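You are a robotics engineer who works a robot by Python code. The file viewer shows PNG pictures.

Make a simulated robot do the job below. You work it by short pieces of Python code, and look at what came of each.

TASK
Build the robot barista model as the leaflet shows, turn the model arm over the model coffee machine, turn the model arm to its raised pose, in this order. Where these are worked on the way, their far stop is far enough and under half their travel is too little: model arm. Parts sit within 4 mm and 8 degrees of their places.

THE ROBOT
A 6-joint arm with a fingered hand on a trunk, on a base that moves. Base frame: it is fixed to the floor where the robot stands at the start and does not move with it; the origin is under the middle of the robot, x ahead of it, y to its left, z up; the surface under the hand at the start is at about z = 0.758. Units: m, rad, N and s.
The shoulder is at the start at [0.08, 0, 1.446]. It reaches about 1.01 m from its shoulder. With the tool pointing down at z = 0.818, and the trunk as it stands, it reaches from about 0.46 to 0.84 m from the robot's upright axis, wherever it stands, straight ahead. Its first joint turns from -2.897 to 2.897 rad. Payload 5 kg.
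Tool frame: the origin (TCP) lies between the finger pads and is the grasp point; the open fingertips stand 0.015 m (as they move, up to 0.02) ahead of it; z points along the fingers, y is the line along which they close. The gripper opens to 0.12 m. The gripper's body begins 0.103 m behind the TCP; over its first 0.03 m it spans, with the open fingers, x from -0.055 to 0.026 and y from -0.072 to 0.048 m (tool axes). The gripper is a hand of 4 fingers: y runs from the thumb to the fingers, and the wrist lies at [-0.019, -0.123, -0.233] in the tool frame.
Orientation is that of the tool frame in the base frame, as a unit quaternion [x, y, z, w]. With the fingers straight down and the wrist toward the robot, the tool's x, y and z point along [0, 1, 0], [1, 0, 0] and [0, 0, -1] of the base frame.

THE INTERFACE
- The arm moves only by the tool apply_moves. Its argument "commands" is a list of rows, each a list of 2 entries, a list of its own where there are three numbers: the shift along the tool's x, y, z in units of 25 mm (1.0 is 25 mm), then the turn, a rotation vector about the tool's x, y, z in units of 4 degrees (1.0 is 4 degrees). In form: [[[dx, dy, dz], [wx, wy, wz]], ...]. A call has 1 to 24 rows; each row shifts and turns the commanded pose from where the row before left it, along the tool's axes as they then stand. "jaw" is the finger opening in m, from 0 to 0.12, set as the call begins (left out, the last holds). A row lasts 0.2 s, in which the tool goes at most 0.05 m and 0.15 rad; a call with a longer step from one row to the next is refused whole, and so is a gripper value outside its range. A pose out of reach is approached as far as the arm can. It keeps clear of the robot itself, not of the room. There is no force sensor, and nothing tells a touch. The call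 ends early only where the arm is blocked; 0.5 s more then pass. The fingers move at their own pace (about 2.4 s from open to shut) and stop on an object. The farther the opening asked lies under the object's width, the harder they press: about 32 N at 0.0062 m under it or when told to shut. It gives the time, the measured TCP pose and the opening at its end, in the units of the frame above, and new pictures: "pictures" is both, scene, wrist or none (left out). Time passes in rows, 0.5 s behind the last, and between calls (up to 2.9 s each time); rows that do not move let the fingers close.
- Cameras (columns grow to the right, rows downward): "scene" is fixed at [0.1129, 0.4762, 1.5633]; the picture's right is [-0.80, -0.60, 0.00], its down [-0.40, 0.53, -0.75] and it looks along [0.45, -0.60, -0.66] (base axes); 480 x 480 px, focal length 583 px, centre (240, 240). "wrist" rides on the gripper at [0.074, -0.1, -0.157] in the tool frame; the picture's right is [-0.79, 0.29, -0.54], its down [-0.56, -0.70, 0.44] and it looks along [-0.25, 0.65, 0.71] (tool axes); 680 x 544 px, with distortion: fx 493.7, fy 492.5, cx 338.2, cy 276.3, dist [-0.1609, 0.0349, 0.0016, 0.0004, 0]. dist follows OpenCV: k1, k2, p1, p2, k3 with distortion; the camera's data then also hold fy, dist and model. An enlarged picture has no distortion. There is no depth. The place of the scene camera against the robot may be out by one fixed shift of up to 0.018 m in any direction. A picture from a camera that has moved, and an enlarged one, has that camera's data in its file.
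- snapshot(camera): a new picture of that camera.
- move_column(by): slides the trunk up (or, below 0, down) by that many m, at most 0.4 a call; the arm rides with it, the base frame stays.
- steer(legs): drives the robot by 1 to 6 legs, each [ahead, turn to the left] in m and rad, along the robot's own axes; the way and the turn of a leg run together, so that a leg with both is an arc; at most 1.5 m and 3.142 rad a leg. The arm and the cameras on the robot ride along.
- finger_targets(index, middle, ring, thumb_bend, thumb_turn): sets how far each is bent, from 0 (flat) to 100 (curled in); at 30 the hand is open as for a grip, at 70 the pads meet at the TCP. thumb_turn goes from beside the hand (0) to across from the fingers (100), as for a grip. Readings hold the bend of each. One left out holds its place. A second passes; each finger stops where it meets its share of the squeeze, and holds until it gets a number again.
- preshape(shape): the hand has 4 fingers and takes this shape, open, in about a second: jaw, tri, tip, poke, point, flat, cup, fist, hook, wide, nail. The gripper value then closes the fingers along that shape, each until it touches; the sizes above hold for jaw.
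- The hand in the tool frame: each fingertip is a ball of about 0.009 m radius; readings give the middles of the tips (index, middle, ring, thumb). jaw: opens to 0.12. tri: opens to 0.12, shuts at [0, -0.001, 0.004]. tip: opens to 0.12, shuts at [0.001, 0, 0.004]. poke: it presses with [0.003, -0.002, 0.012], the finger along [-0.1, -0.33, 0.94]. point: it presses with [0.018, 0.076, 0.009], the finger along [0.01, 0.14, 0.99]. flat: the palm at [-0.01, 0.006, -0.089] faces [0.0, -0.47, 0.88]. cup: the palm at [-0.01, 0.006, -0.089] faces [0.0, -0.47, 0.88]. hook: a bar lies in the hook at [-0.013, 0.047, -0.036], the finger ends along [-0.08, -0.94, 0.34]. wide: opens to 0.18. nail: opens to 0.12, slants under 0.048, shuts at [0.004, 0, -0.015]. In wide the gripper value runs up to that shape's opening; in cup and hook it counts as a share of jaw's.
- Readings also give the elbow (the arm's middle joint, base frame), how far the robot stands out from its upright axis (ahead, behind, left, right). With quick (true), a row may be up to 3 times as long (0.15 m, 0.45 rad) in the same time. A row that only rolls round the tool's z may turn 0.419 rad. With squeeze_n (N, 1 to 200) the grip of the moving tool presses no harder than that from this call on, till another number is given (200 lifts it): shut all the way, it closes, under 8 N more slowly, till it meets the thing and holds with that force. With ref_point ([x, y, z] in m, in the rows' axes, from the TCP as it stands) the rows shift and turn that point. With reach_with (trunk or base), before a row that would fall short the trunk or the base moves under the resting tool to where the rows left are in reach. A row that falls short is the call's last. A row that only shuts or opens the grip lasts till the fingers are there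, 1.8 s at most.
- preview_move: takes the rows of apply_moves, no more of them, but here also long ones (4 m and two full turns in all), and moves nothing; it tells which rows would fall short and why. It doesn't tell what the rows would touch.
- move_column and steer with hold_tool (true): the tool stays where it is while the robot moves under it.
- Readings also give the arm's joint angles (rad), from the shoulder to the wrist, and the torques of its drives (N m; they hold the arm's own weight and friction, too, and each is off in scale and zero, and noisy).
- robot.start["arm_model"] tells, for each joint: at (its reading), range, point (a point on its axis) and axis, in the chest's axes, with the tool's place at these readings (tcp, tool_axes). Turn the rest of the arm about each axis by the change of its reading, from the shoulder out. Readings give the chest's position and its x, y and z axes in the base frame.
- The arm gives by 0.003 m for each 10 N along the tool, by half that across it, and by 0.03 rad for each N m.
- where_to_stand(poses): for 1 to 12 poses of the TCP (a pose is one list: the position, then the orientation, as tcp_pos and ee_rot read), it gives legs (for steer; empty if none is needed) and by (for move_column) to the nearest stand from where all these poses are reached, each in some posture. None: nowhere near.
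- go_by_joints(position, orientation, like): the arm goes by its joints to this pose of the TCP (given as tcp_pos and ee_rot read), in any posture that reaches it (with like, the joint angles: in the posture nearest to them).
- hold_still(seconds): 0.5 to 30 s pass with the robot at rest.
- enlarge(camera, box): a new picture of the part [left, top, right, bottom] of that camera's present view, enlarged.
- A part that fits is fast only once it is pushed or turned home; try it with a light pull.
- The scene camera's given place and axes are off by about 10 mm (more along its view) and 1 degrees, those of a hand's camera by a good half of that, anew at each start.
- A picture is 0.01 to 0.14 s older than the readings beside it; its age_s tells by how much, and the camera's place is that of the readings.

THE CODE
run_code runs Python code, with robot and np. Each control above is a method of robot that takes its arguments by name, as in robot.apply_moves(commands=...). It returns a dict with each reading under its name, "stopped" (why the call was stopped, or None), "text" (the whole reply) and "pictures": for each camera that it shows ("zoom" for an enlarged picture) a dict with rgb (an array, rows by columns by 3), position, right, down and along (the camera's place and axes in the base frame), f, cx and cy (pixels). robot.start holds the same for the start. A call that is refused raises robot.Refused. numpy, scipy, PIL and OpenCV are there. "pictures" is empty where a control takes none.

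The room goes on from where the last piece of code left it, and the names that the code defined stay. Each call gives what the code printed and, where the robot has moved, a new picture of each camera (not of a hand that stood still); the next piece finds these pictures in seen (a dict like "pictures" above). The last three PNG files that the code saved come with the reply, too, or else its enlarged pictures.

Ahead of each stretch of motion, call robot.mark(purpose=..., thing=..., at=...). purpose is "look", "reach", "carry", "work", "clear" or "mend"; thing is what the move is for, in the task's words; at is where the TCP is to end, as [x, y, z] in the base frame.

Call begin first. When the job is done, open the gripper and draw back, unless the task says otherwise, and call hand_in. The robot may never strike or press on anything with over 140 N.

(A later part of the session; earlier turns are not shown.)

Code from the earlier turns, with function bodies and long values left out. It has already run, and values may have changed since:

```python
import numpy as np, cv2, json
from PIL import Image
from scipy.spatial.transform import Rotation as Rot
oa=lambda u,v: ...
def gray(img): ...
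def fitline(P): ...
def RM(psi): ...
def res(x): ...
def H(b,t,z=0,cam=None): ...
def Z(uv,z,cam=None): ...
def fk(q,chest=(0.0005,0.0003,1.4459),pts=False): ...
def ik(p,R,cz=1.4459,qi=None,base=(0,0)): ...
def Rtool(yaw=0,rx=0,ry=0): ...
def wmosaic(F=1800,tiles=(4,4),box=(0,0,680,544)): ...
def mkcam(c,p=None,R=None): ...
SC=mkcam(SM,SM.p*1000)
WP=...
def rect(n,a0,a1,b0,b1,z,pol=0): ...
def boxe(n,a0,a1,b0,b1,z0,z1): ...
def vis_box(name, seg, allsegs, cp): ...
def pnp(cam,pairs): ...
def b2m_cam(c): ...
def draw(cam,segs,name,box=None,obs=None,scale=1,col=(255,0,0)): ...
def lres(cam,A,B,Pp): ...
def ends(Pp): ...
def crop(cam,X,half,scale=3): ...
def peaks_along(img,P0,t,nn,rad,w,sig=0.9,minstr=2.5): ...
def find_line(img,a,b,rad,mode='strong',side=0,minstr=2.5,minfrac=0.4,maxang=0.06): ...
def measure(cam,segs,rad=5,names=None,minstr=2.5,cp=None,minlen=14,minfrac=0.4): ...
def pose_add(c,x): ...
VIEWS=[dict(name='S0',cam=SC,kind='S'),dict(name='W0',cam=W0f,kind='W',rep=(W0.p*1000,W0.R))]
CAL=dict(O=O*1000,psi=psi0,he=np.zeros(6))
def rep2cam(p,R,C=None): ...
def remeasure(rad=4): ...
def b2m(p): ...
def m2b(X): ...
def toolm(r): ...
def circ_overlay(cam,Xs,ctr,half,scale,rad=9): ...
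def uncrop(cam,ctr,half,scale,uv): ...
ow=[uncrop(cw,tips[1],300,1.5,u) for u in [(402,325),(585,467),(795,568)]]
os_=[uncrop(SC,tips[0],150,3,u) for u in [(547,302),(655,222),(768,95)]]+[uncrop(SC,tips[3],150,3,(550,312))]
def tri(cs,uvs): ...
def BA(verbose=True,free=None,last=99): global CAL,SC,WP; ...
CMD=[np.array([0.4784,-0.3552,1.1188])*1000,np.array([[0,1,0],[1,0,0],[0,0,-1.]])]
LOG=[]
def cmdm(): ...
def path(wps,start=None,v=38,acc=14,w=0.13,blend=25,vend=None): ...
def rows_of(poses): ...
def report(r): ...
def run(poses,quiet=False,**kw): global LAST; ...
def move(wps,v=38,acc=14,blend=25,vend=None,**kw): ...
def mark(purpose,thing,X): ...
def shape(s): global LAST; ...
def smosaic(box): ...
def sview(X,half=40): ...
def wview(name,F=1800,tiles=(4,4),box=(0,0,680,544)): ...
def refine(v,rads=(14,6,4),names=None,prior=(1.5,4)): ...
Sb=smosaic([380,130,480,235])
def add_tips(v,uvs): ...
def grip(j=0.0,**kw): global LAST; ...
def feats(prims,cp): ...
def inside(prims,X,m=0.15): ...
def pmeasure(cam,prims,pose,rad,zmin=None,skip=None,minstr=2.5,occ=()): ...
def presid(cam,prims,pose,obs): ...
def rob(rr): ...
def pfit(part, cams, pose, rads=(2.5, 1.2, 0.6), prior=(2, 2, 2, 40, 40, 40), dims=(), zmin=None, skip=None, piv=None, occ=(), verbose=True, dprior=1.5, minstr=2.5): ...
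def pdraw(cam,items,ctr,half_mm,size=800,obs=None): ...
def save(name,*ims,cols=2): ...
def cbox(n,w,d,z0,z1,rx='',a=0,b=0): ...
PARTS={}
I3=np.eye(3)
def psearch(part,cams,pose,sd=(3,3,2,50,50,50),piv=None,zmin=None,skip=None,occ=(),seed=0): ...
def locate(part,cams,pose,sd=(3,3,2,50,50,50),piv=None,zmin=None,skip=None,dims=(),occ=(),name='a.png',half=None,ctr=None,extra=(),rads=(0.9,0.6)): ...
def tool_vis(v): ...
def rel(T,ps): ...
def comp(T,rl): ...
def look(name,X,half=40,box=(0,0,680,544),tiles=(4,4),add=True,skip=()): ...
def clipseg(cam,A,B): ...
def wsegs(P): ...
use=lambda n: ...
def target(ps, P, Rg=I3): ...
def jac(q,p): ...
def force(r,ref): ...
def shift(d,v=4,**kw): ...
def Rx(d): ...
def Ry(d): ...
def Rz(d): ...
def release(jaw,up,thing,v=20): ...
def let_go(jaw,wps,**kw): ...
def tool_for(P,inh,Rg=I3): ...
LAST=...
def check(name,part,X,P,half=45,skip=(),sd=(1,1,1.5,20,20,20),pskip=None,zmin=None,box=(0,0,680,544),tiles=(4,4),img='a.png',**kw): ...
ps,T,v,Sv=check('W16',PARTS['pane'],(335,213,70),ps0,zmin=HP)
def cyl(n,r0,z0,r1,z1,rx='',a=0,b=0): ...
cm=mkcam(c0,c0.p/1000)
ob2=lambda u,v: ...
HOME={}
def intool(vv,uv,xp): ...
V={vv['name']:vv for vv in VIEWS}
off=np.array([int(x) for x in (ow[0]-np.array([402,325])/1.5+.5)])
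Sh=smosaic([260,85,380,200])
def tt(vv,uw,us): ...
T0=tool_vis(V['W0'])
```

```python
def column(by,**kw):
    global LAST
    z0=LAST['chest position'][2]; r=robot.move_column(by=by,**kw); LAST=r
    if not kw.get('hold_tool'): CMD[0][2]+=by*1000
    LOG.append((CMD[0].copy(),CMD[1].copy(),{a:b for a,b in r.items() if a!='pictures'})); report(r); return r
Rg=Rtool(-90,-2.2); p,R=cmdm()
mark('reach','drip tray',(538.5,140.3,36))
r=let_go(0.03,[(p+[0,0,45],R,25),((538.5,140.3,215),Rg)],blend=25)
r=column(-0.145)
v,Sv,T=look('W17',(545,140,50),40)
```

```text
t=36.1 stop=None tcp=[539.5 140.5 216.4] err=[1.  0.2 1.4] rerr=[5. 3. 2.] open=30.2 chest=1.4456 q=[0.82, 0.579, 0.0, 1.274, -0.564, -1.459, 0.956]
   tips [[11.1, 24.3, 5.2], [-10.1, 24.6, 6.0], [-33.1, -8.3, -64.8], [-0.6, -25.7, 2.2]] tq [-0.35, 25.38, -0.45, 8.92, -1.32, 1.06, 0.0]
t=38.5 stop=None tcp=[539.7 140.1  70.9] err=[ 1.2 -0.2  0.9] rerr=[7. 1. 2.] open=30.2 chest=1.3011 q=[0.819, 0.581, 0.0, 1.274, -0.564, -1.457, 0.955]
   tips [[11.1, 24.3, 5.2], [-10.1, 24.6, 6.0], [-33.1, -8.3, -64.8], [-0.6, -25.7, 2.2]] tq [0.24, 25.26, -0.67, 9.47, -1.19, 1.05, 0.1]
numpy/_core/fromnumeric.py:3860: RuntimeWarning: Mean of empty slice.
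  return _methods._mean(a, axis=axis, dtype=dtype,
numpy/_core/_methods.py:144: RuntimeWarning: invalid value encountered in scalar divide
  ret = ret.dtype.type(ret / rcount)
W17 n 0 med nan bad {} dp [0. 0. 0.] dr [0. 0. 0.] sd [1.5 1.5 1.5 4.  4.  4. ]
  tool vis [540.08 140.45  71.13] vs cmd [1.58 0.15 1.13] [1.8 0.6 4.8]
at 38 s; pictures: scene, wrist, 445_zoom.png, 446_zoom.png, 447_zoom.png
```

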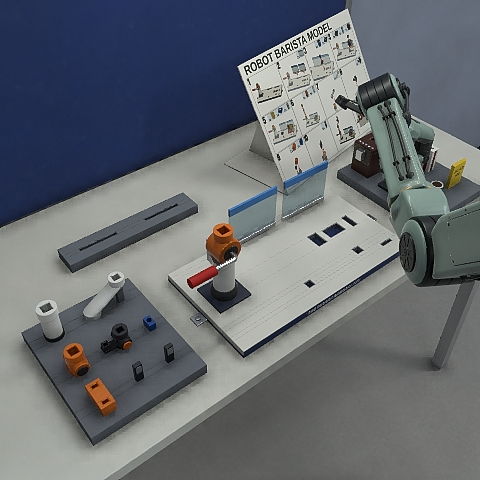

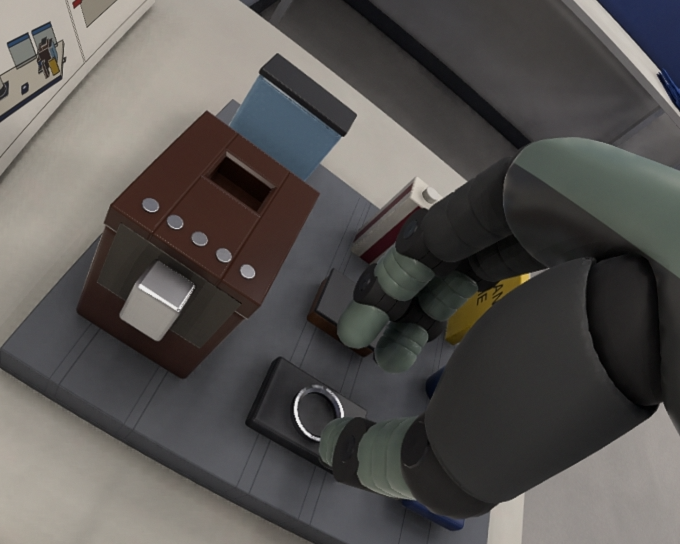

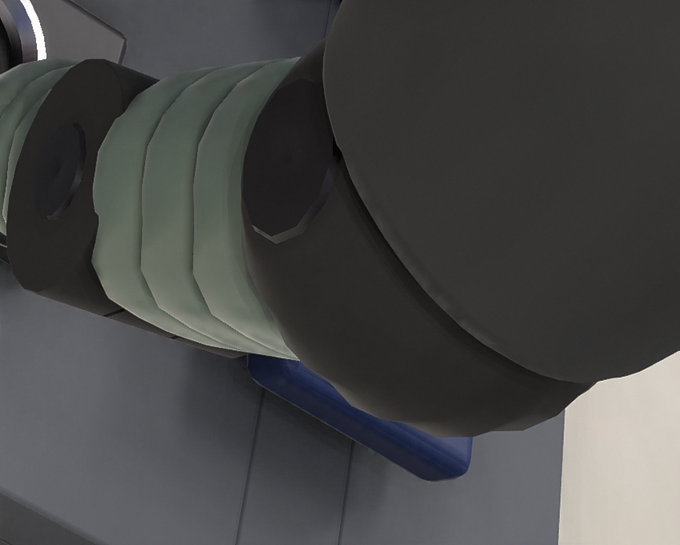

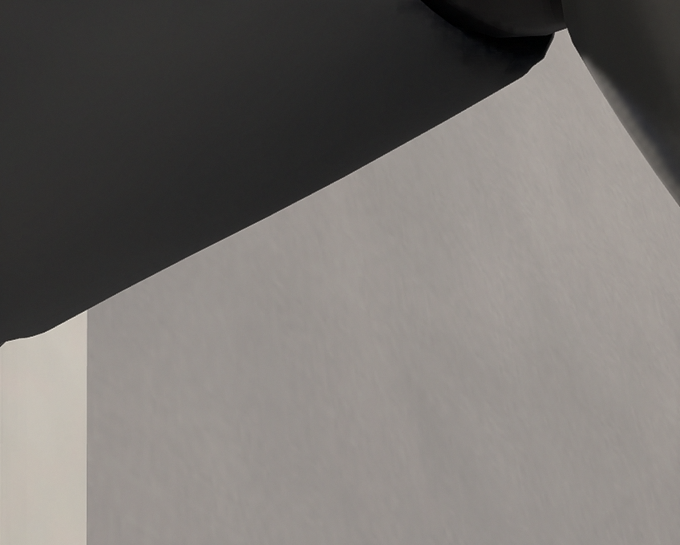

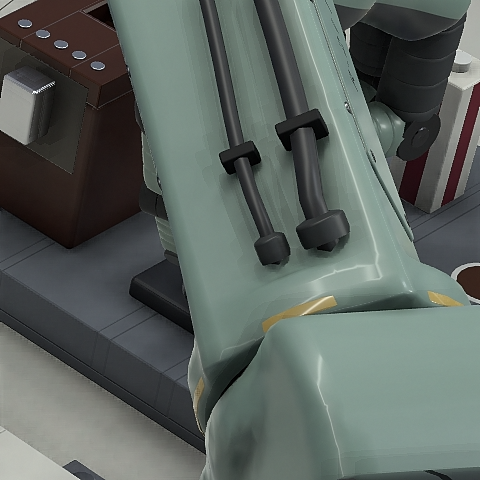

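```python
WP.update(tr_b1=264.9,tr_a1=704.8); VIEWS[0]['skip']+=['trT.r','trT.b']; V['W0']['skip']=['tr']
refine(v,(40,16,6),prior=(3,8))
im=draw(v['cam'],{k:x for k,x in wsegs(WP).items() if k.startswith('tr')},'a.png',(0,0,2400,2280),v['obs'],0.7)
```

```text
W17 n 3 med 0.08 bad {} dp [-1.11 -0.95  0.4 ] dr [ 4.6  1.9 -1.2] sd [1.41 0.78 2.3  3.76 3.96 1.05]
at 38 s; pictures: a.png
```

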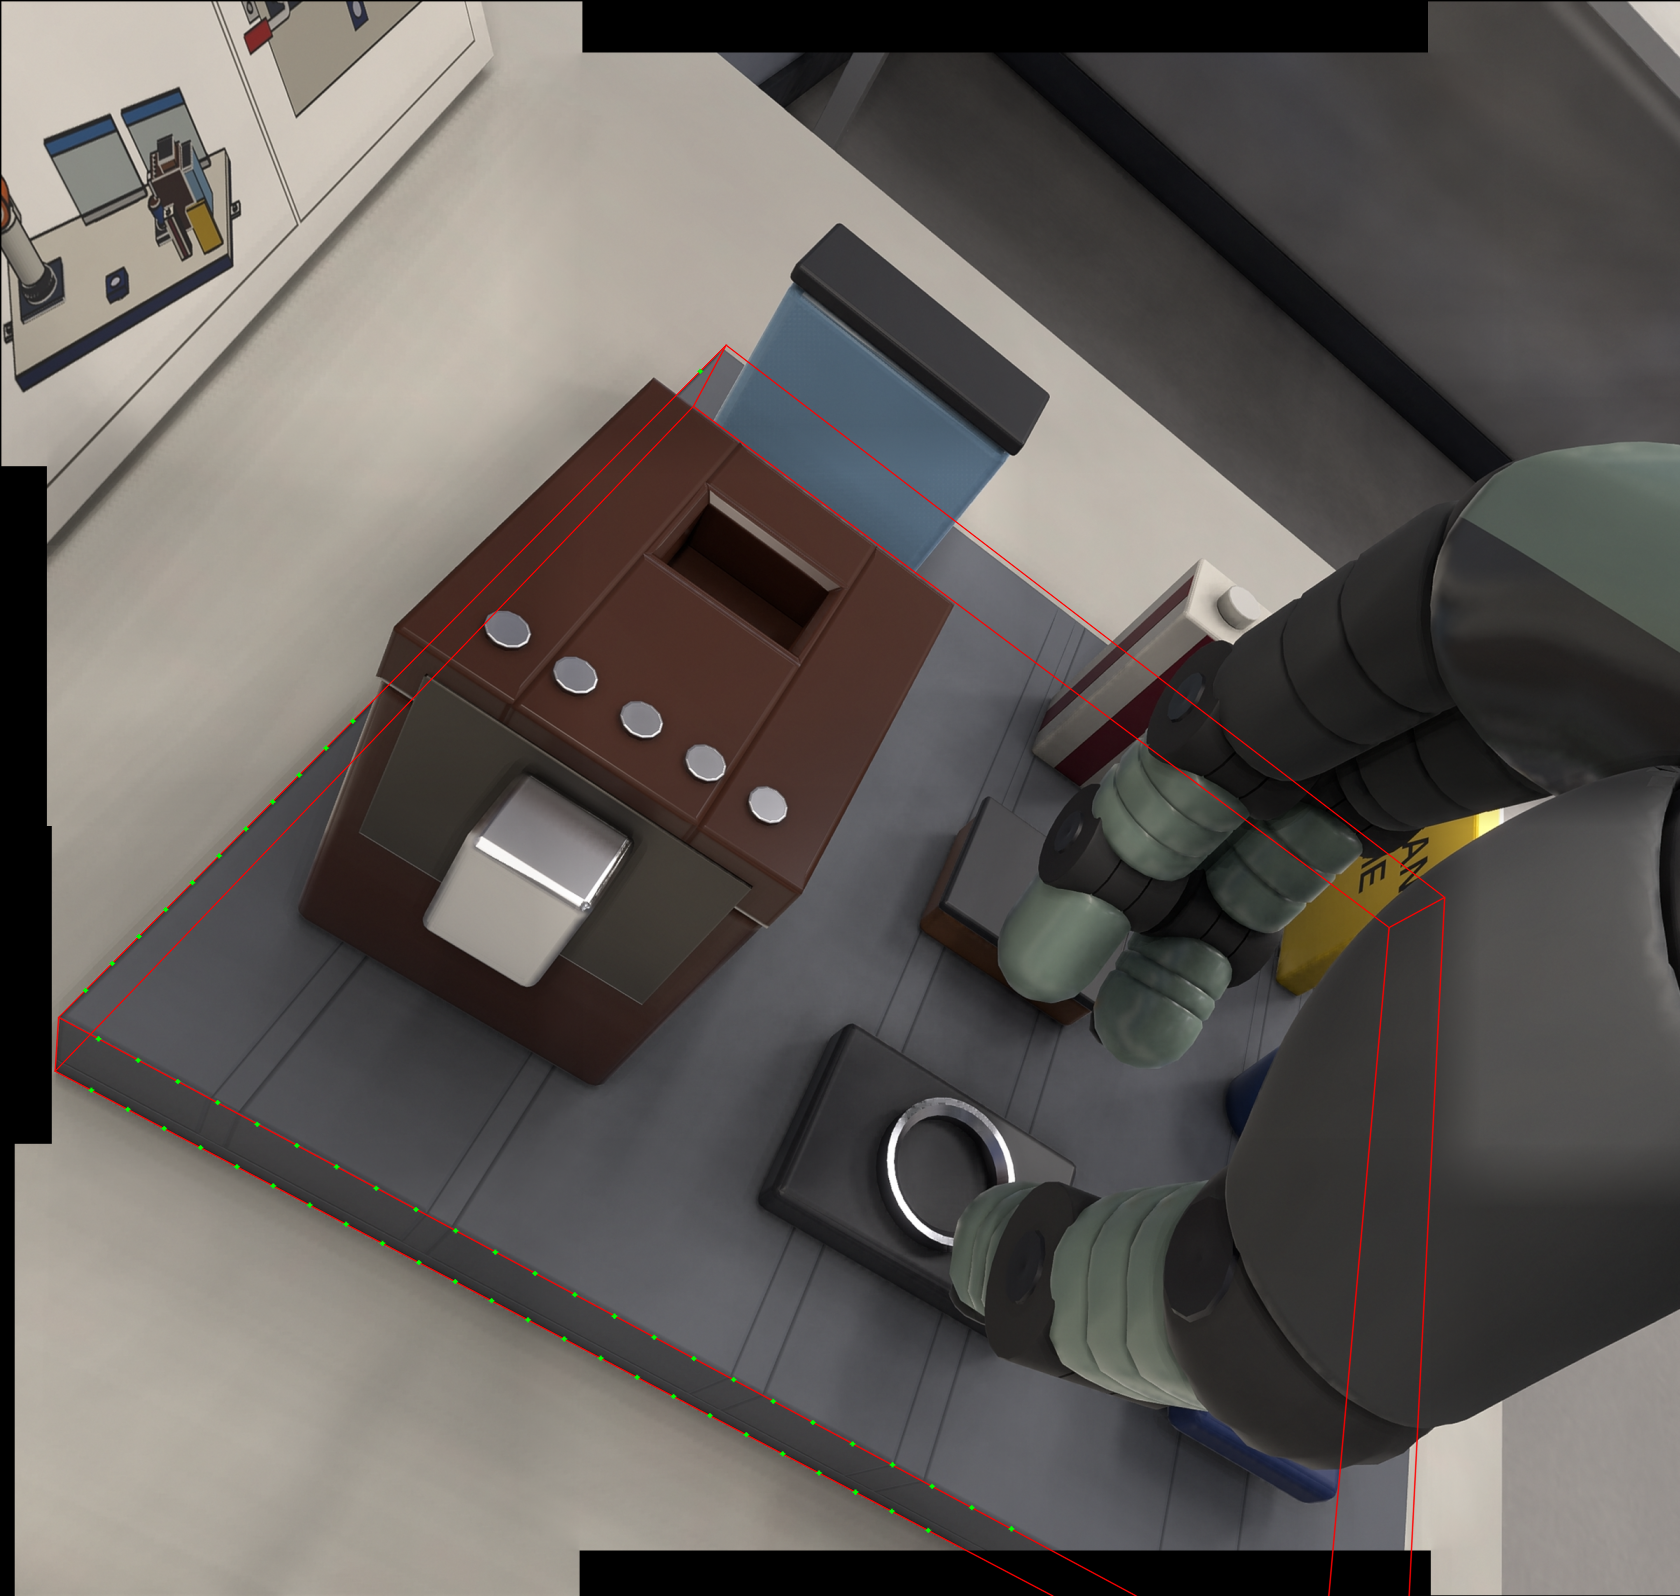

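```python
class SG(dict):
    def __missing__(s,k): return s[k.split('#')[0]]
_ws2=wsegs
print(Z(oa(665,0),0,cm),Z(oa(1140,245),0,cm))
WP.update(right_a=float(Z(oa(1140,245),0,cm)[0]),front_b=-40.1)
def wsegs(P):
    d=SG(_ws2(P)); d['front.x']=(np.array([-400,P['front_b'],0.]),np.array([P['right_a'],P['front_b'],0.])); d['right.x']=(np.array([P['right_a'],P['front_b'],0.]),np.array([P['right_a'],450,0.]))
    return d
def measure(cam,segs,rad=5,names=None,minstr=2.5,cp=None,minlen=14,minfrac=0.5):
    obs={}
    for n,(A,B) in segs.items():
        if names is not None and not names(n): continue
        if not vis_box(n,(A,B),segs,cam.p if cp is None else cp): continue
        c=clipseg(cam,A,B)
        if c is None: continue
        Lg=np.linalg.norm(c[0]-c[1])
        if Lg<minlen: continue
        mode,side='strong',0
        if n.startswith('s_'):
            b_=n.split('.')[0]; ctr=cam.proj((segs[b_+'.f'][0]+segs[b_+'.b'][0])/2); t=c[1]-c[0]
            mode,side='outer',np.sign(np.dot(c[0]-ctr,[-t[1],t[0]]))
        K=int(np.clip(round(Lg/260),1,7))
        for k in range(K):
            Pp=find_line(cam.img,c[0]+(c[1]-c[0])*k/K,c[0]+(c[1]-c[0])*(k+1)/K,rad,mode,side,minstr,minfrac if K>1 else 0.4,maxang=0.012+rad/500 if K>1 else 0.06)
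            if Pp is not None: obs[n+(f'#{k}' if K>1 else '')]=Pp
    return obs
V={vv['name']:vv for vv in VIEWS}
VIEWS[0]['skip']=['s_slotL.f','s_slotR.f','s_tank.l','tlB.l']
refine(v,(16,8,5),prior=(3,8))
remeasure(5); BA(False); remeasure(3.5); BA()
print({k:round(float(x),2) for k,x in WP.items() if not k.startswith('s_')})
print(tool_vis(v)[0],cmdm()[0])
im=draw(v['cam'],{k:x for k,x in wsegs(WP).items() if k[:2] in ('tr','fr','ri')},'a.png',(0,0,2400,2280),v['obs'],0.5)
```

```text
[863.5 386.1   0. ] [862.5 210.5   0. ]
W17 n 21 med 0.27 bad {} dp [-2.12 -0.62  1.22] dr [ 2.1 -1.5 -1.9] sd [0.04 0.2  0.16 0.71 0.34 0.38]
S0 n=102 med=0.15 bad={}
W0 n=79 med=0.13 bad={'plateT.f': -1.5, 'cbT.b': 1.6} dp=[0.32 0.59 1.11] dr=[ 0.7 -0.6  0.6]
W1 n=36 med=0.12 bad={'p1B.f#0': -1.8} dp=[-0.21  0.9  -0.47] dr=[ 0.2 -1.3  0.9]
W2 n=30 med=0.16 bad={} dp=[ 0.63 -1.07 -0.5 ] dr=[-0.  -0.3  0.7]
W3 n=47 med=0.22 bad={'cbT.r': -2.8} dp=[-0.17  0.29 -0.43] dr=[-1.9  1.5  0.2]
W9 n=29 med=0.15 bad={} dp=[-0.97 -0.3  -0.7 ] dr=[-0.4 -0.  -0.1]
W17 n=21 med=0.13 bad={} dp=[-0.32 -0.11  0.87] dr=[ 1.3 -1.3 -1.7]
CAL {'O': array([470.3357,  -8.7744, 740.0489]), 'psi': np.float64(-0.2530236229315406), 'he': array([-8.6907, -1.6441,  1.8859,  1.1755, -7.1733, -3.2124])} sd [0.64 0.59 0.89 1.38 0.61 0.61 0.83 1.3  1.21 1.39]
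tips [[-0.7, -0.4], [-1.3, -1.7], [-1.4, -1.1], [-0.8, 0.6], [-1.4, 0.9], [-0.8, 0.8], [-1.1, -0.9], [-1.2, -0.9], [0.6, -0.3]]
{'Lp': 430.31, 'Wp': 230.04, 'hp': 17.59, 'ht': 21.56, 'rk_a0': -135.11, 'rk_a1': 165.17, 'rk_b0': 362.07, 'rk_b1': 418.31, 'tl_a0': -274.61, 'tl_a1': -64.94, 'tl_b0': 15.3, 'tl_b1': 265.52, 'tr_a0': 495.05, 'tr_a1': 705.49, 'tr_b0': 15.06, 'tr_b1': 265.54, 'p1_a': -60.03, 'p1_b': 390.38, 'p2_a': 90.17, 'p2_b': 390.43, 'p_L': 119.89, 'p_t': 4.59, 'p_z': 121.75, 'p_band': 15.98, 'cb_a0': 19.54, 'cb_a1': 90.56, 'cb_b0': 90.03, 'cb_b1': 160.51, 'cb_z': 23.96, 'wall_b': 579.29, 'front_b': -39.54, 'wall_z': -0.95, 'right_a': 863.15}
[539.25   140.7463  72.4271] [537.9348 140.7096  70.3884]
at 38 s; pictures: a.png
```

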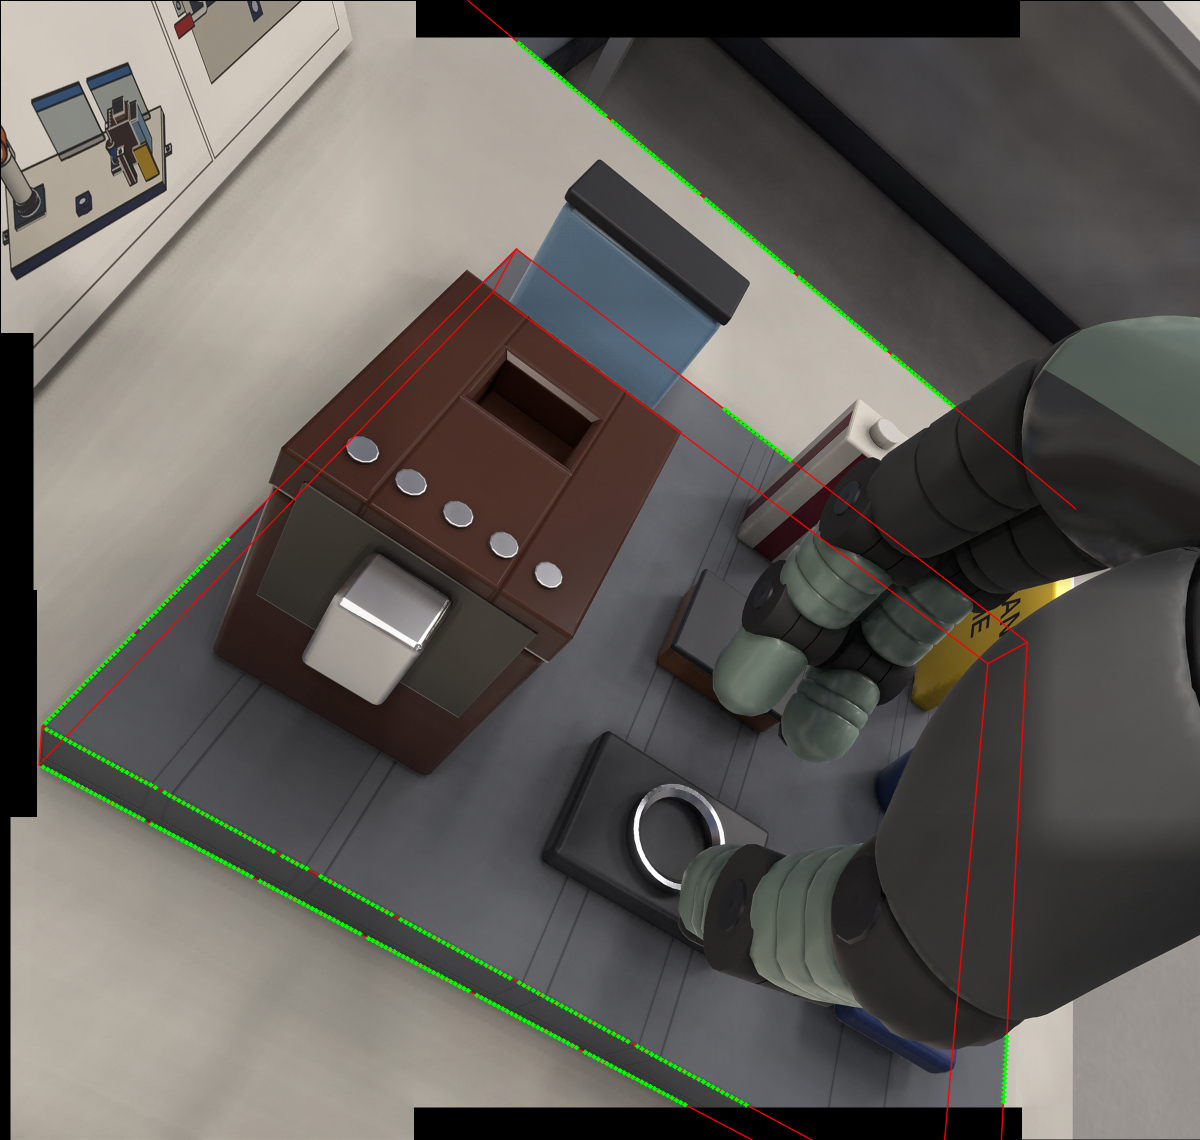

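```python
import inspect
def rescale(k):
    global WP,SC
    WP={a:b*k for a,b in WP.items()}
    for vv in VIEWS: vv['cam']=mkcam(vv['cam'],vv['cam'].p*k)
    SC=mkcam(SC,SC.p*k)
k=np.mean([335/WP['s_milk_a'],387/WP['s_tank_a'],293/WP['s_drip_a'],125/WP['s_drip_b']]); print(k); rescale(k)
BA(True,free=lambda a:a in('wall_b',),last=1)
print({a:round(float(x),2) for a,x in WP.items()})
T0=tool_vis(V['W0'])
for i in range(3):
    X,e=tri([V['W0']['cam'],SC],[ow[i],os_[i]]); print((T0[1].T@(X-T0[0])).round(1),np.array(robot.start['fingertips'][i])*1000)
c0=VIEWS[0]['cam']; cb=mkcam(Sb,SC.p,SC.R); cw=v['cam']; ims=[]; HT=21.7; HP=17.8
HOME['mach']=np.array([555.5,226,HT]); PARTS['mach']['d'].update(h=74.3,h0=65)
for n,dims,cs in [('drip',('w','d','h','ro','rh'),[c0,cw]),('mach',('w','d','h','sa','sw','sd'),[c0,cw]),('tank',('w','d','h0','h','lw','ld'),[c0,cw])]:
    print(n); pp,OB=pfit(PARTS[n],cs,((*HOME[n][:2],HT),I3),rads=(1.6,1.0,0.6),prior=(2,2,.01,.1,.1,3),dims=dims,zmin=HT); HOME[n]=pp[0]
    ims+=[pdraw(c,[(PARTS[n],pp)],pp[0]+PARTS[n]['c'],PARTS[n]['h'],size=600,obs=o) for c,o in zip(cs,OB)]
save('a.png',*ims[::2],*ims[1::2],cols=3)
```

```text
0.9987135916353218
W17 n=21 med=0.13 bad={} dp=[-0.4  -0.04  0.99] dr=[ 1.3 -1.3 -1.7]
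CAL {'O': array([470.3312,  -9.1499, 740.4299]), 'psi': np.float64(-0.25299307222255274), 'he': array([-8.5369, -1.4061,  1.886 ,  1.185 , -7.1767, -3.2364])} sd [0.63 0.49 0.82 1.35 0.59 0.57 0.82 1.25 1.19 1.38]
tips [[-0.5, -0.4], [-1.1, -1.8], [-1.2, -1.1], [-0.9, 0.5], [-1.5, 0.7], [-0.8, 0.6], [-1.0, -1.0], [-1.5, -1.4], [0.2, -0.9]]
{'Lp': 429.76, 'Wp': 229.74, 'hp': 17.57, 'ht': 21.53, 'rk_a0': -134.94, 'rk_a1': 164.96, 'rk_b0': 361.6, 'rk_b1': 417.78, 'tl_a0': -274.26, 'tl_a1': -64.85, 'tl_b0': 15.28, 'tl_b1': 265.18, 'tr_a0': 494.41, 'tr_a1': 704.58, 'tr_b0': 15.04, 'tr_b1': 265.2, 's_slotL_a': 194.92, 's_slotL_b': 212.99, 's_slotL_w': 84.72, 's_slotL_d': 9.89, 's_slotR_a': 334.88, 's_slotR_b': 213.13, 's_slotR_w': 84.53, 's_slotR_d': 9.73, 's_drip_a': 292.87, 's_drip_b': 125.15, 's_drip_w': 24.7, 's_drip_d': 36.77, 's_mach_a': 339.87, 's_mach_b': 125.2, 's_mach_w': 44.73, 's_mach_d': 28.73, 's_tank_a': 386.82, 's_tank_b': 125.19, 's_tank_w': 14.78, 's_tank_d': 36.79, 's_milk_a': 334.9, 's_milk_b': 53.27, 's_milk_w': 18.76, 's_milk_d': 18.77, 's_menu_a': 396.46, 's_menu_b': 33.29, 's_menu_w': 29.45, 's_menu_d': 9.73, 's_pad_a': 194.98, 's_pad_b': 45.24, 's_pad_w': 16.8, 's_pad_d': 16.74, 'p1_a': -59.95, 'p1_b': 389.88, 'p2_a': 90.05, 'p2_b': 389.93, 'p_L': 119.73, 'p_t': 4.59, 'p_z': 121.59, 'p_band': 15.96, 'cb_a0': 19.52, 'cb_a1': 90.44, 'cb_b0': 89.91, 'cb_b1': 160.3, 'cb_z': 23.93, 'wall_b': 578.54, 'front_b': -39.49, 'wall_z': -0.95, 'right_a': 862.04}
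[ 7.8 67.6  3.5] [ 7.6 67.6  3.7]
[-14.9  68.9   4.9] [-13.7  68.9   4.5]
[-36.4  69.6   0.4] [-35.2  68.9  -0.3]
drip
  n 14 med mm 0.19 bad {'bodyB.l': 0.4, 'ringT.1': 0.4}
  n 11 med mm 0.05 bad {'bodyT.b': -0.6, 'ringT.0': -0.4}
  pose [537.75 140.43  21.7 ] rot deg [-0.    0.    0.04] sd [0.07 0.06 0.01] [0.01 0.01 0.13] {'w': (34.84, 0.12), 'd': (52.59, 0.15), 'h': (7.93, 0.13), 'ro': (12.44, 0.06), 'rh': (12.03, 0.12)}
mach
  n 15 med mm 0.26 bad {'bodyB.f': 0.6, 'bodyB.l': 0.4, 'bodyV.fr': 0.5, 'bodyV.bl': -0.4, 'topV.fl': 0.7, 'sockT.r': 0.4, 'sockT.l': 0.6}
  n 13 med mm 0.08 bad {'sockT.f': 0.7}
  pose [553.82 225.25  21.7 ] rot deg [ 0.    0.   -0.02] sd [0.1  0.04 0.01] [0.01 0.01 0.09] {'w': (60.33, 0.14), 'd': (53.13, 0.07), 'h': (75.71, 0.1), 'sa': (8.34, 0.09), 'sw': (15.81, 0.13), 'sd': (25.79, 0.14)}
tank
  n 11 med mm 0.16 bad {'bodyB.l': 0.4}
  n 9 med mm 0.02 bad {}
  pose [649.88 225.15  21.7 ] rot deg [-0.   -0.    0.04] sd [0.18 0.04 0.01] [0.01 0.01 0.14] {'w': (15.51, 0.41), 'd': (49.8, 0.12), 'h0': (68.05, 0.14), 'h': (71.35, 0.12), 'lw': (20.64, 0.19), 'ld': (50.73, 0.09)}
at 38 s; pictures: a.png
```

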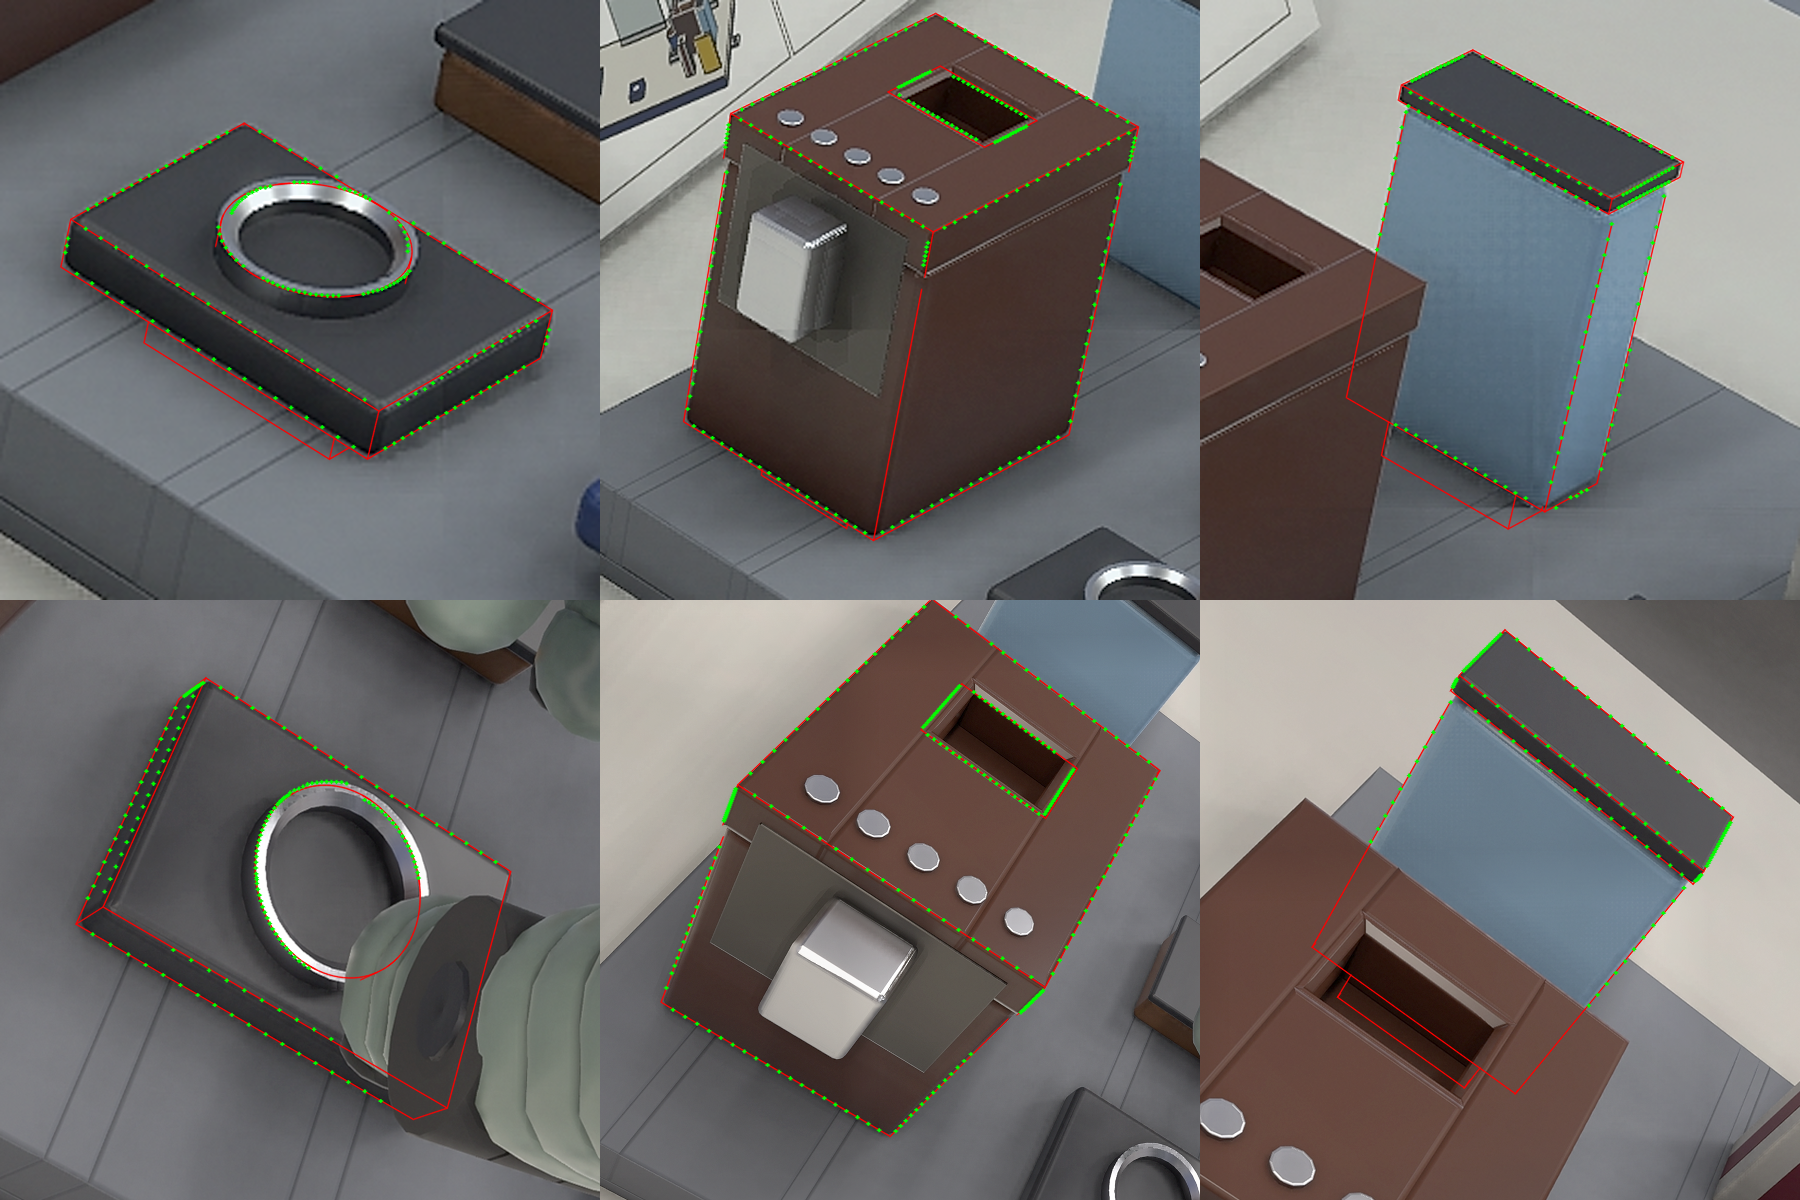

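```python
HT=21.6; HP=17.7
def tool_target(T,P,Rt):
    # command that brings the seen tool pose T to (P,Rt)
    pc,Rc_=cmdm(); return np.array(P,float)+(pc-T[0]),Rt@T[1].T@Rc_
T=tool_vis(v); print(T[0],cmdm()[0])
r=move([tool_target(T,(538.2,140.4,35.2),Rtool(-90,-3.5))],v=11,vend=3,jaw=0.046)
v=wview('W18'); refine(v); T=tool_vis(v); print(T[0],[(T[0]+T[1]@np.array(t)*1000).round(1) for t in r['fingertips']])
save('a.png',pdraw(v['cam'],[(PARTS['drip'],(HOME['drip'],I3))],HOME['drip']+[0,0,10],55,size=1100),cols=1)
```

```text
[538.8127 140.7155  72.17  ] [537.5746 140.6035  70.0075]
t=39.9 stop=None tcp=[537.5 141.2  37.9] err=[0.6 0.9 4.8] rerr=[ 5.  2. -3.] open=45.3 chest=1.3017 q=[0.81, 0.565, 0.0, 1.194, -0.595, -1.379, 1.021]
   tips [[11.5, 32.4, 4.8], [-11.0, 32.2, 4.9], [-33.1, -8.3, -64.8], [-1.3, -32.9, 3.1]] tq [0.65, 20.6, -0.64, 7.09, -0.91, 0.58, 0.01]
W18 n 21 med 0.18 bad {'trT.l#5': -2.1} dp [-0.4  -0.14  0.36] dr [2.4 0.4 4.4] sd [0.04 0.23 0.16 0.89 0.25 0.38]
[537.3545 140.0541  38.2719] [array([570. , 151.6,  35.3]), array([569.8, 129.1,  35.1]), array([525.6, 106.8, 102.5]), array([504.7, 138.7,  33.4])]
at 40 s; pictures: scene, wrist, a.png
```

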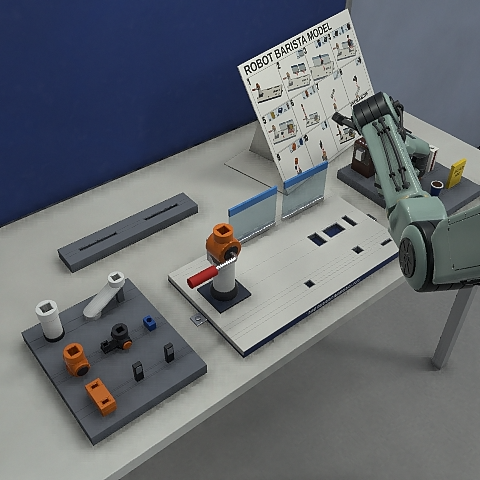

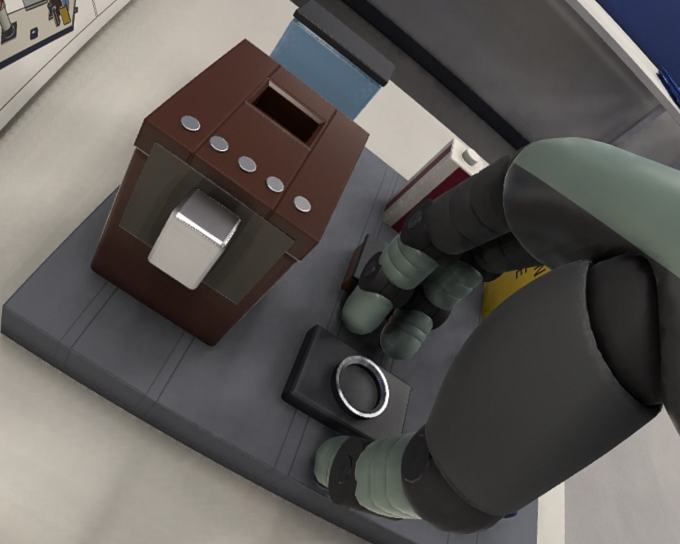

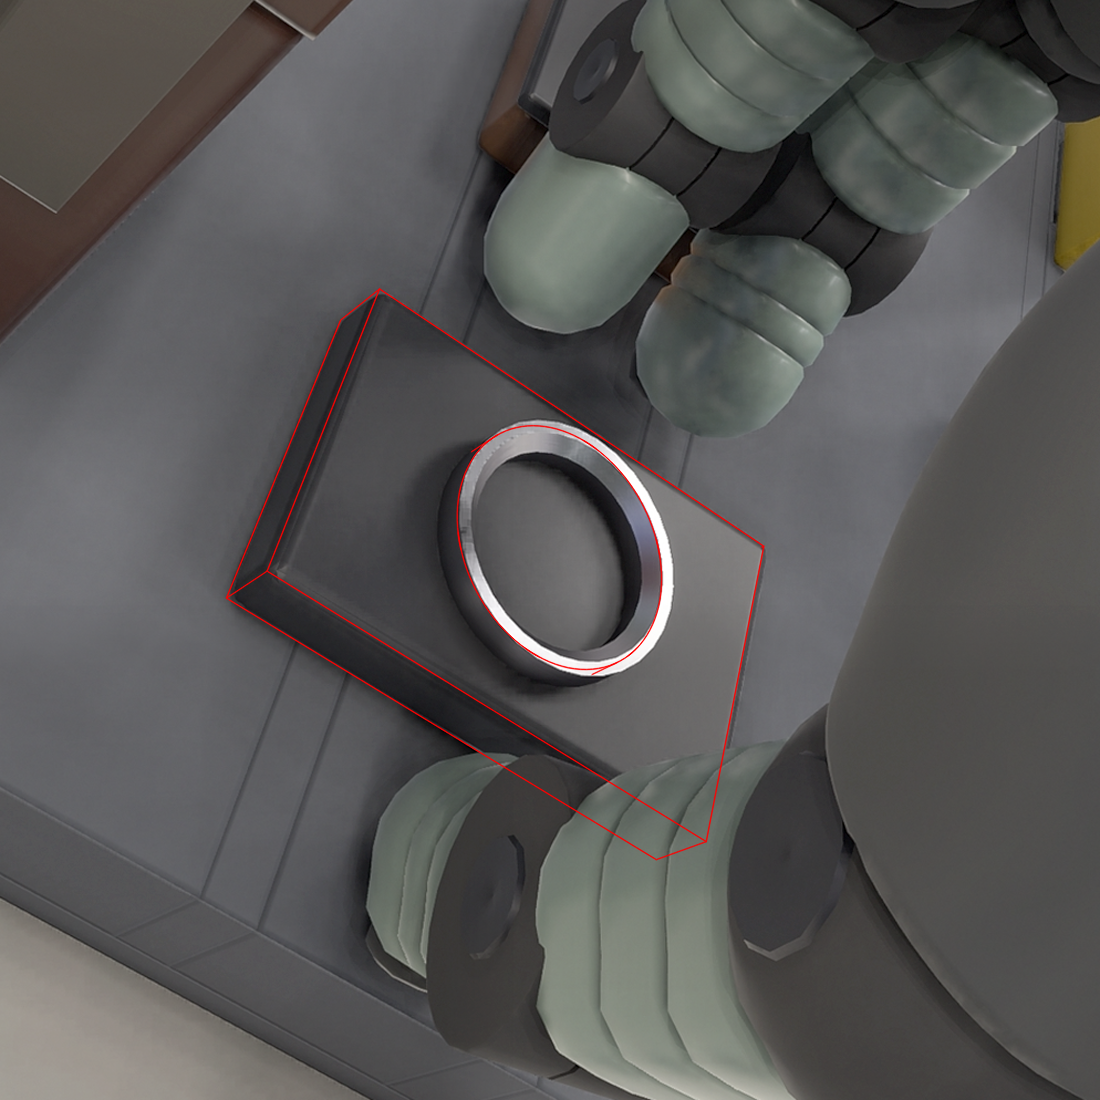

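```python
p,R=cmdm(); Rn=R@Rot.from_euler('x',3.4,degrees=True).as_matrix()
r=move([(p+[0.6,0.3,1.5],Rn)],v=5,jaw=0.044); ref=r
r=grip(0.0,squeeze_n=12)
v=wview('W19'); refine(v); T=tool_vis(v); print(T[0],[(T[0]+T[1]@np.array(t)*1000).round(1) for t in r['fingertips']])
PARTS['drip']['d'].update(ro=12.9)
ps=locate(PARTS['drip'],[v['cam']],(HOME['drip'],I3),sd=(1,1,.5,20,20,20),zmin=HT,half=50); INH=rel(T,ps); print(INH[0])
```

```text
t=40.4 stop=None tcp=[540.  140.3  37.9] err=[ 2.5 -0.3  3.3] rerr=[ 1. -1. -2.] open=44.4 chest=1.3003 q=[0.829, 0.588, 0.0, 1.175, -0.541, -1.403, 0.991]
   tips [[10.0, 30.7, 5.4], [-10.7, 29.9, 3.5], [-33.1, -8.3, -64.8], [1.4, -32.0, 2.4]] tq [0.24, 22.77, 0.07, 8.08, -0.89, 0.89, 0.07]
t=41.5 stop=None tcp=[539.8 139.8  36. ] err=[ 2.3 -0.7  1.4] rerr=[ 1. -1. -2.] open=33.8 chest=1.3003 q=[0.829, 0.586, 0.0, 1.173, -0.543, -1.401, 0.993]
   tips [[11.3, 23.9, 5.6], [-11.0, 24.5, 4.7], [-33.1, -7.6, -67.1], [0.1, -26.9, 3.2]] tq [-0.36, 23.95, -0.43, 8.03, -0.71, 0.42, 0.0]
W19 n 21 med 0.21 bad {} dp [-0.39  0.24 -0.72] dr [ 0.1 -0.9  0.9] sd [0.04 0.23 0.16 0.93 0.25 0.33]
[538.9944 139.4794  36.5814] [array([563. , 150.7,  31. ]), array([563.5, 128.4,  32. ]), array([531.1, 106.6, 103.8]), array([512.1, 139.7,  33.3])]
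  search [-1.  -0.3  0.1  7.  25.3  0.8] score 0.31
  n 15 med mm 0.07 bad {'bodyT.l': -0.5, 'bodyB.b': -0.4, 'ringT.4': -0.4}
  pose [536.34 140.49  22.43] rot deg [ 1.11  2.19 -0.02] sd [0.23 0.16 0.28] [0.24 0.38 0.29] {}
[ 1.0524 -2.6986 14.1434]
at 41 s; pictures: scene, wrist, a.png
```

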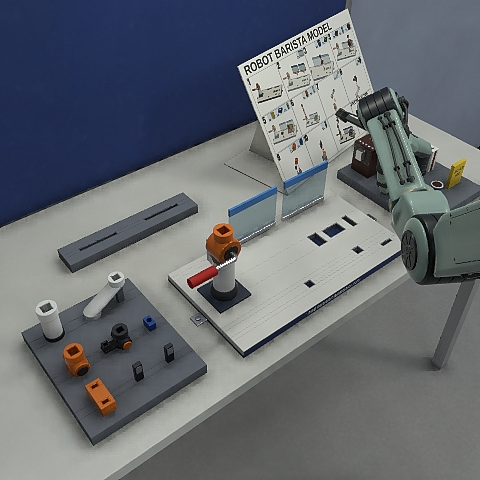

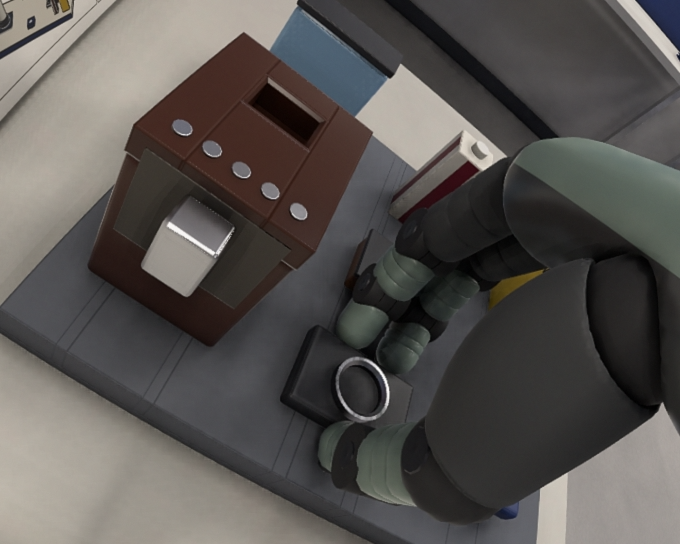

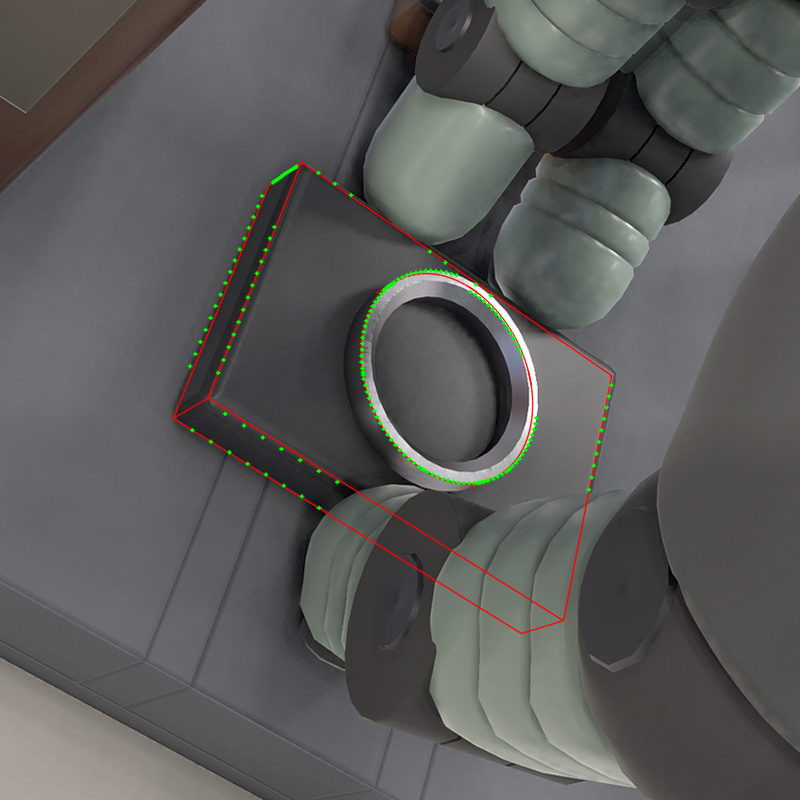

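```python
mark('carry','drip tray',(295,125,32))
r=shift((0,0,26),v=8)
v=wview('W20'); refine(v); T=tool_vis(v); print(T[0])
ps=locate(PARTS['drip'],[v['cam']],comp(T,INH),sd=(1,1,1.5,50,50,20),half=50); INH=rel(T,ps); print(INH[0])
```

```text
t=42.8 stop=None tcp=[537.2 140.3  60.7] err=[-0.3 -0.3  0.1] rerr=[-1.  1. -2.] open=21.9 chest=1.3003 q=[0.827, 0.595, 0.0, 1.23, -0.536, -1.459, 0.96]
   tips [[10.9, 15.8, 3.8], [-11.1, 17.0, 2.9], [-33.6, -5.2, -77.5], [0.2, -18.4, 1.7]] tq [0.5, 25.75, -0.38, 9.52, -1.23, 0.93, -0.01]
W20 n 21 med 0.17 bad {} dp [-1.1  -0.1  -1.12] dr [ 1.5 -3.   0.2] sd [0.03 0.17 0.14 0.64 0.27 0.28]
[537.6367 140.1881  60.9581]
  search [ -3.8  -0.5  -3.7  -5.2 -77.1  27.3] score 0.13
  n 4 med mm 0.05 bad {}
  pose [531.61 140.57  42.37] rot deg [ 0.16 -2.6   1.61] sd [0.34 0.27 0.51] [1.18 0.95 0.71] {}
[ 0.4469 -6.0308 18.5866]
at 43 s; pictures: scene, wrist, a.png
```

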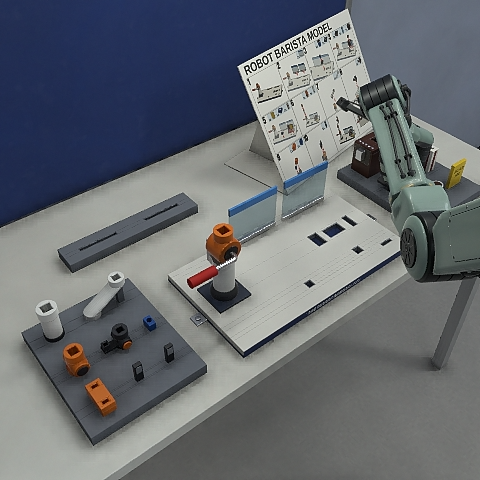

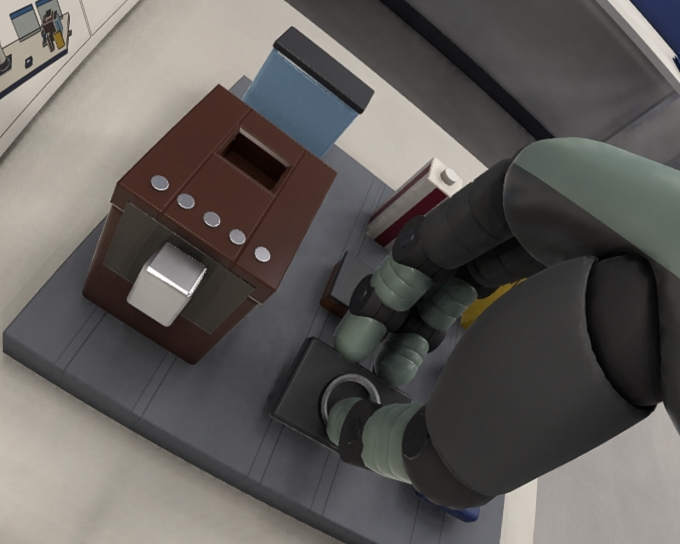

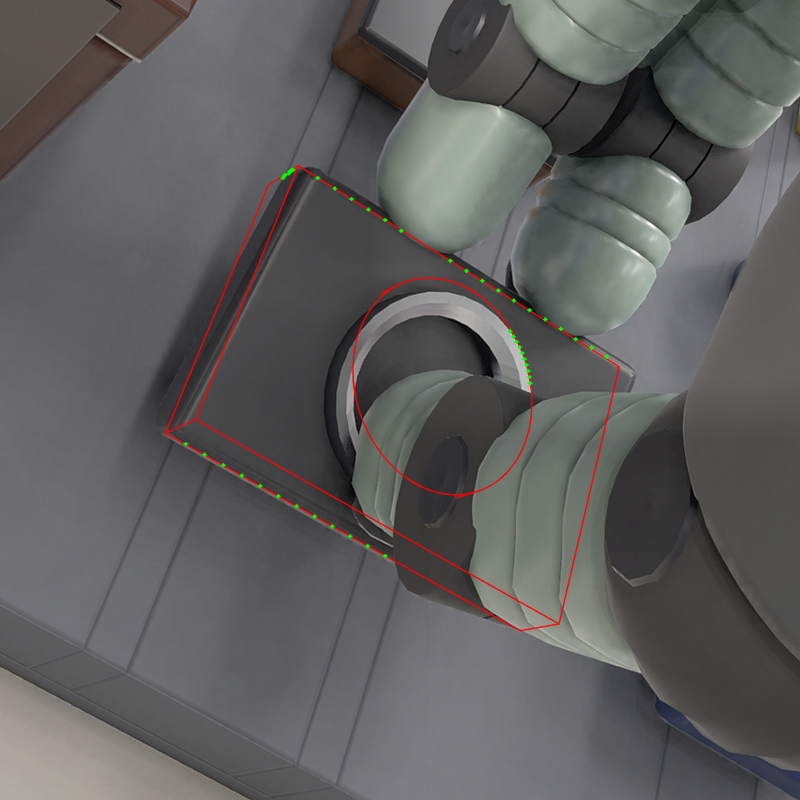

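```python
best=None
ps=locate(PARTS['drip'],[v['cam']],((537,140.4,42),Ry(-28)),sd=(4,1.5,4,60,200,40),half=50); INH=rel(T,ps); print(INH[0])
print([(T[0]+T[1]@np.array(t)*1000).round(1) for t in r['fingertips']])
Sv=sview((538,140,45),40); save('b.png',pdraw(Sv,[(PARTS['drip'],ps)],ps[0],50),cols=1)
```

```text
search [ -7.4   0.8   3.1  -2.3 286.6  28.1] score 0.32
  n 9 med mm 0.06 bad {}
  pose [529.25 142.02  45.74] rot deg [  2.03 -11.8    2.33] sd [0.39 0.28 0.53] [0.63 0.64 0.41] {}
[ 1.8743 -8.3906 15.2075]
[array([553.5, 151. ,  57.1]), array([554.6, 129. ,  58.1]), array([532.3, 106.9, 138.6]), array([519.2, 140.4,  59.3])]
at 43 s; pictures: a.png, b.png
```

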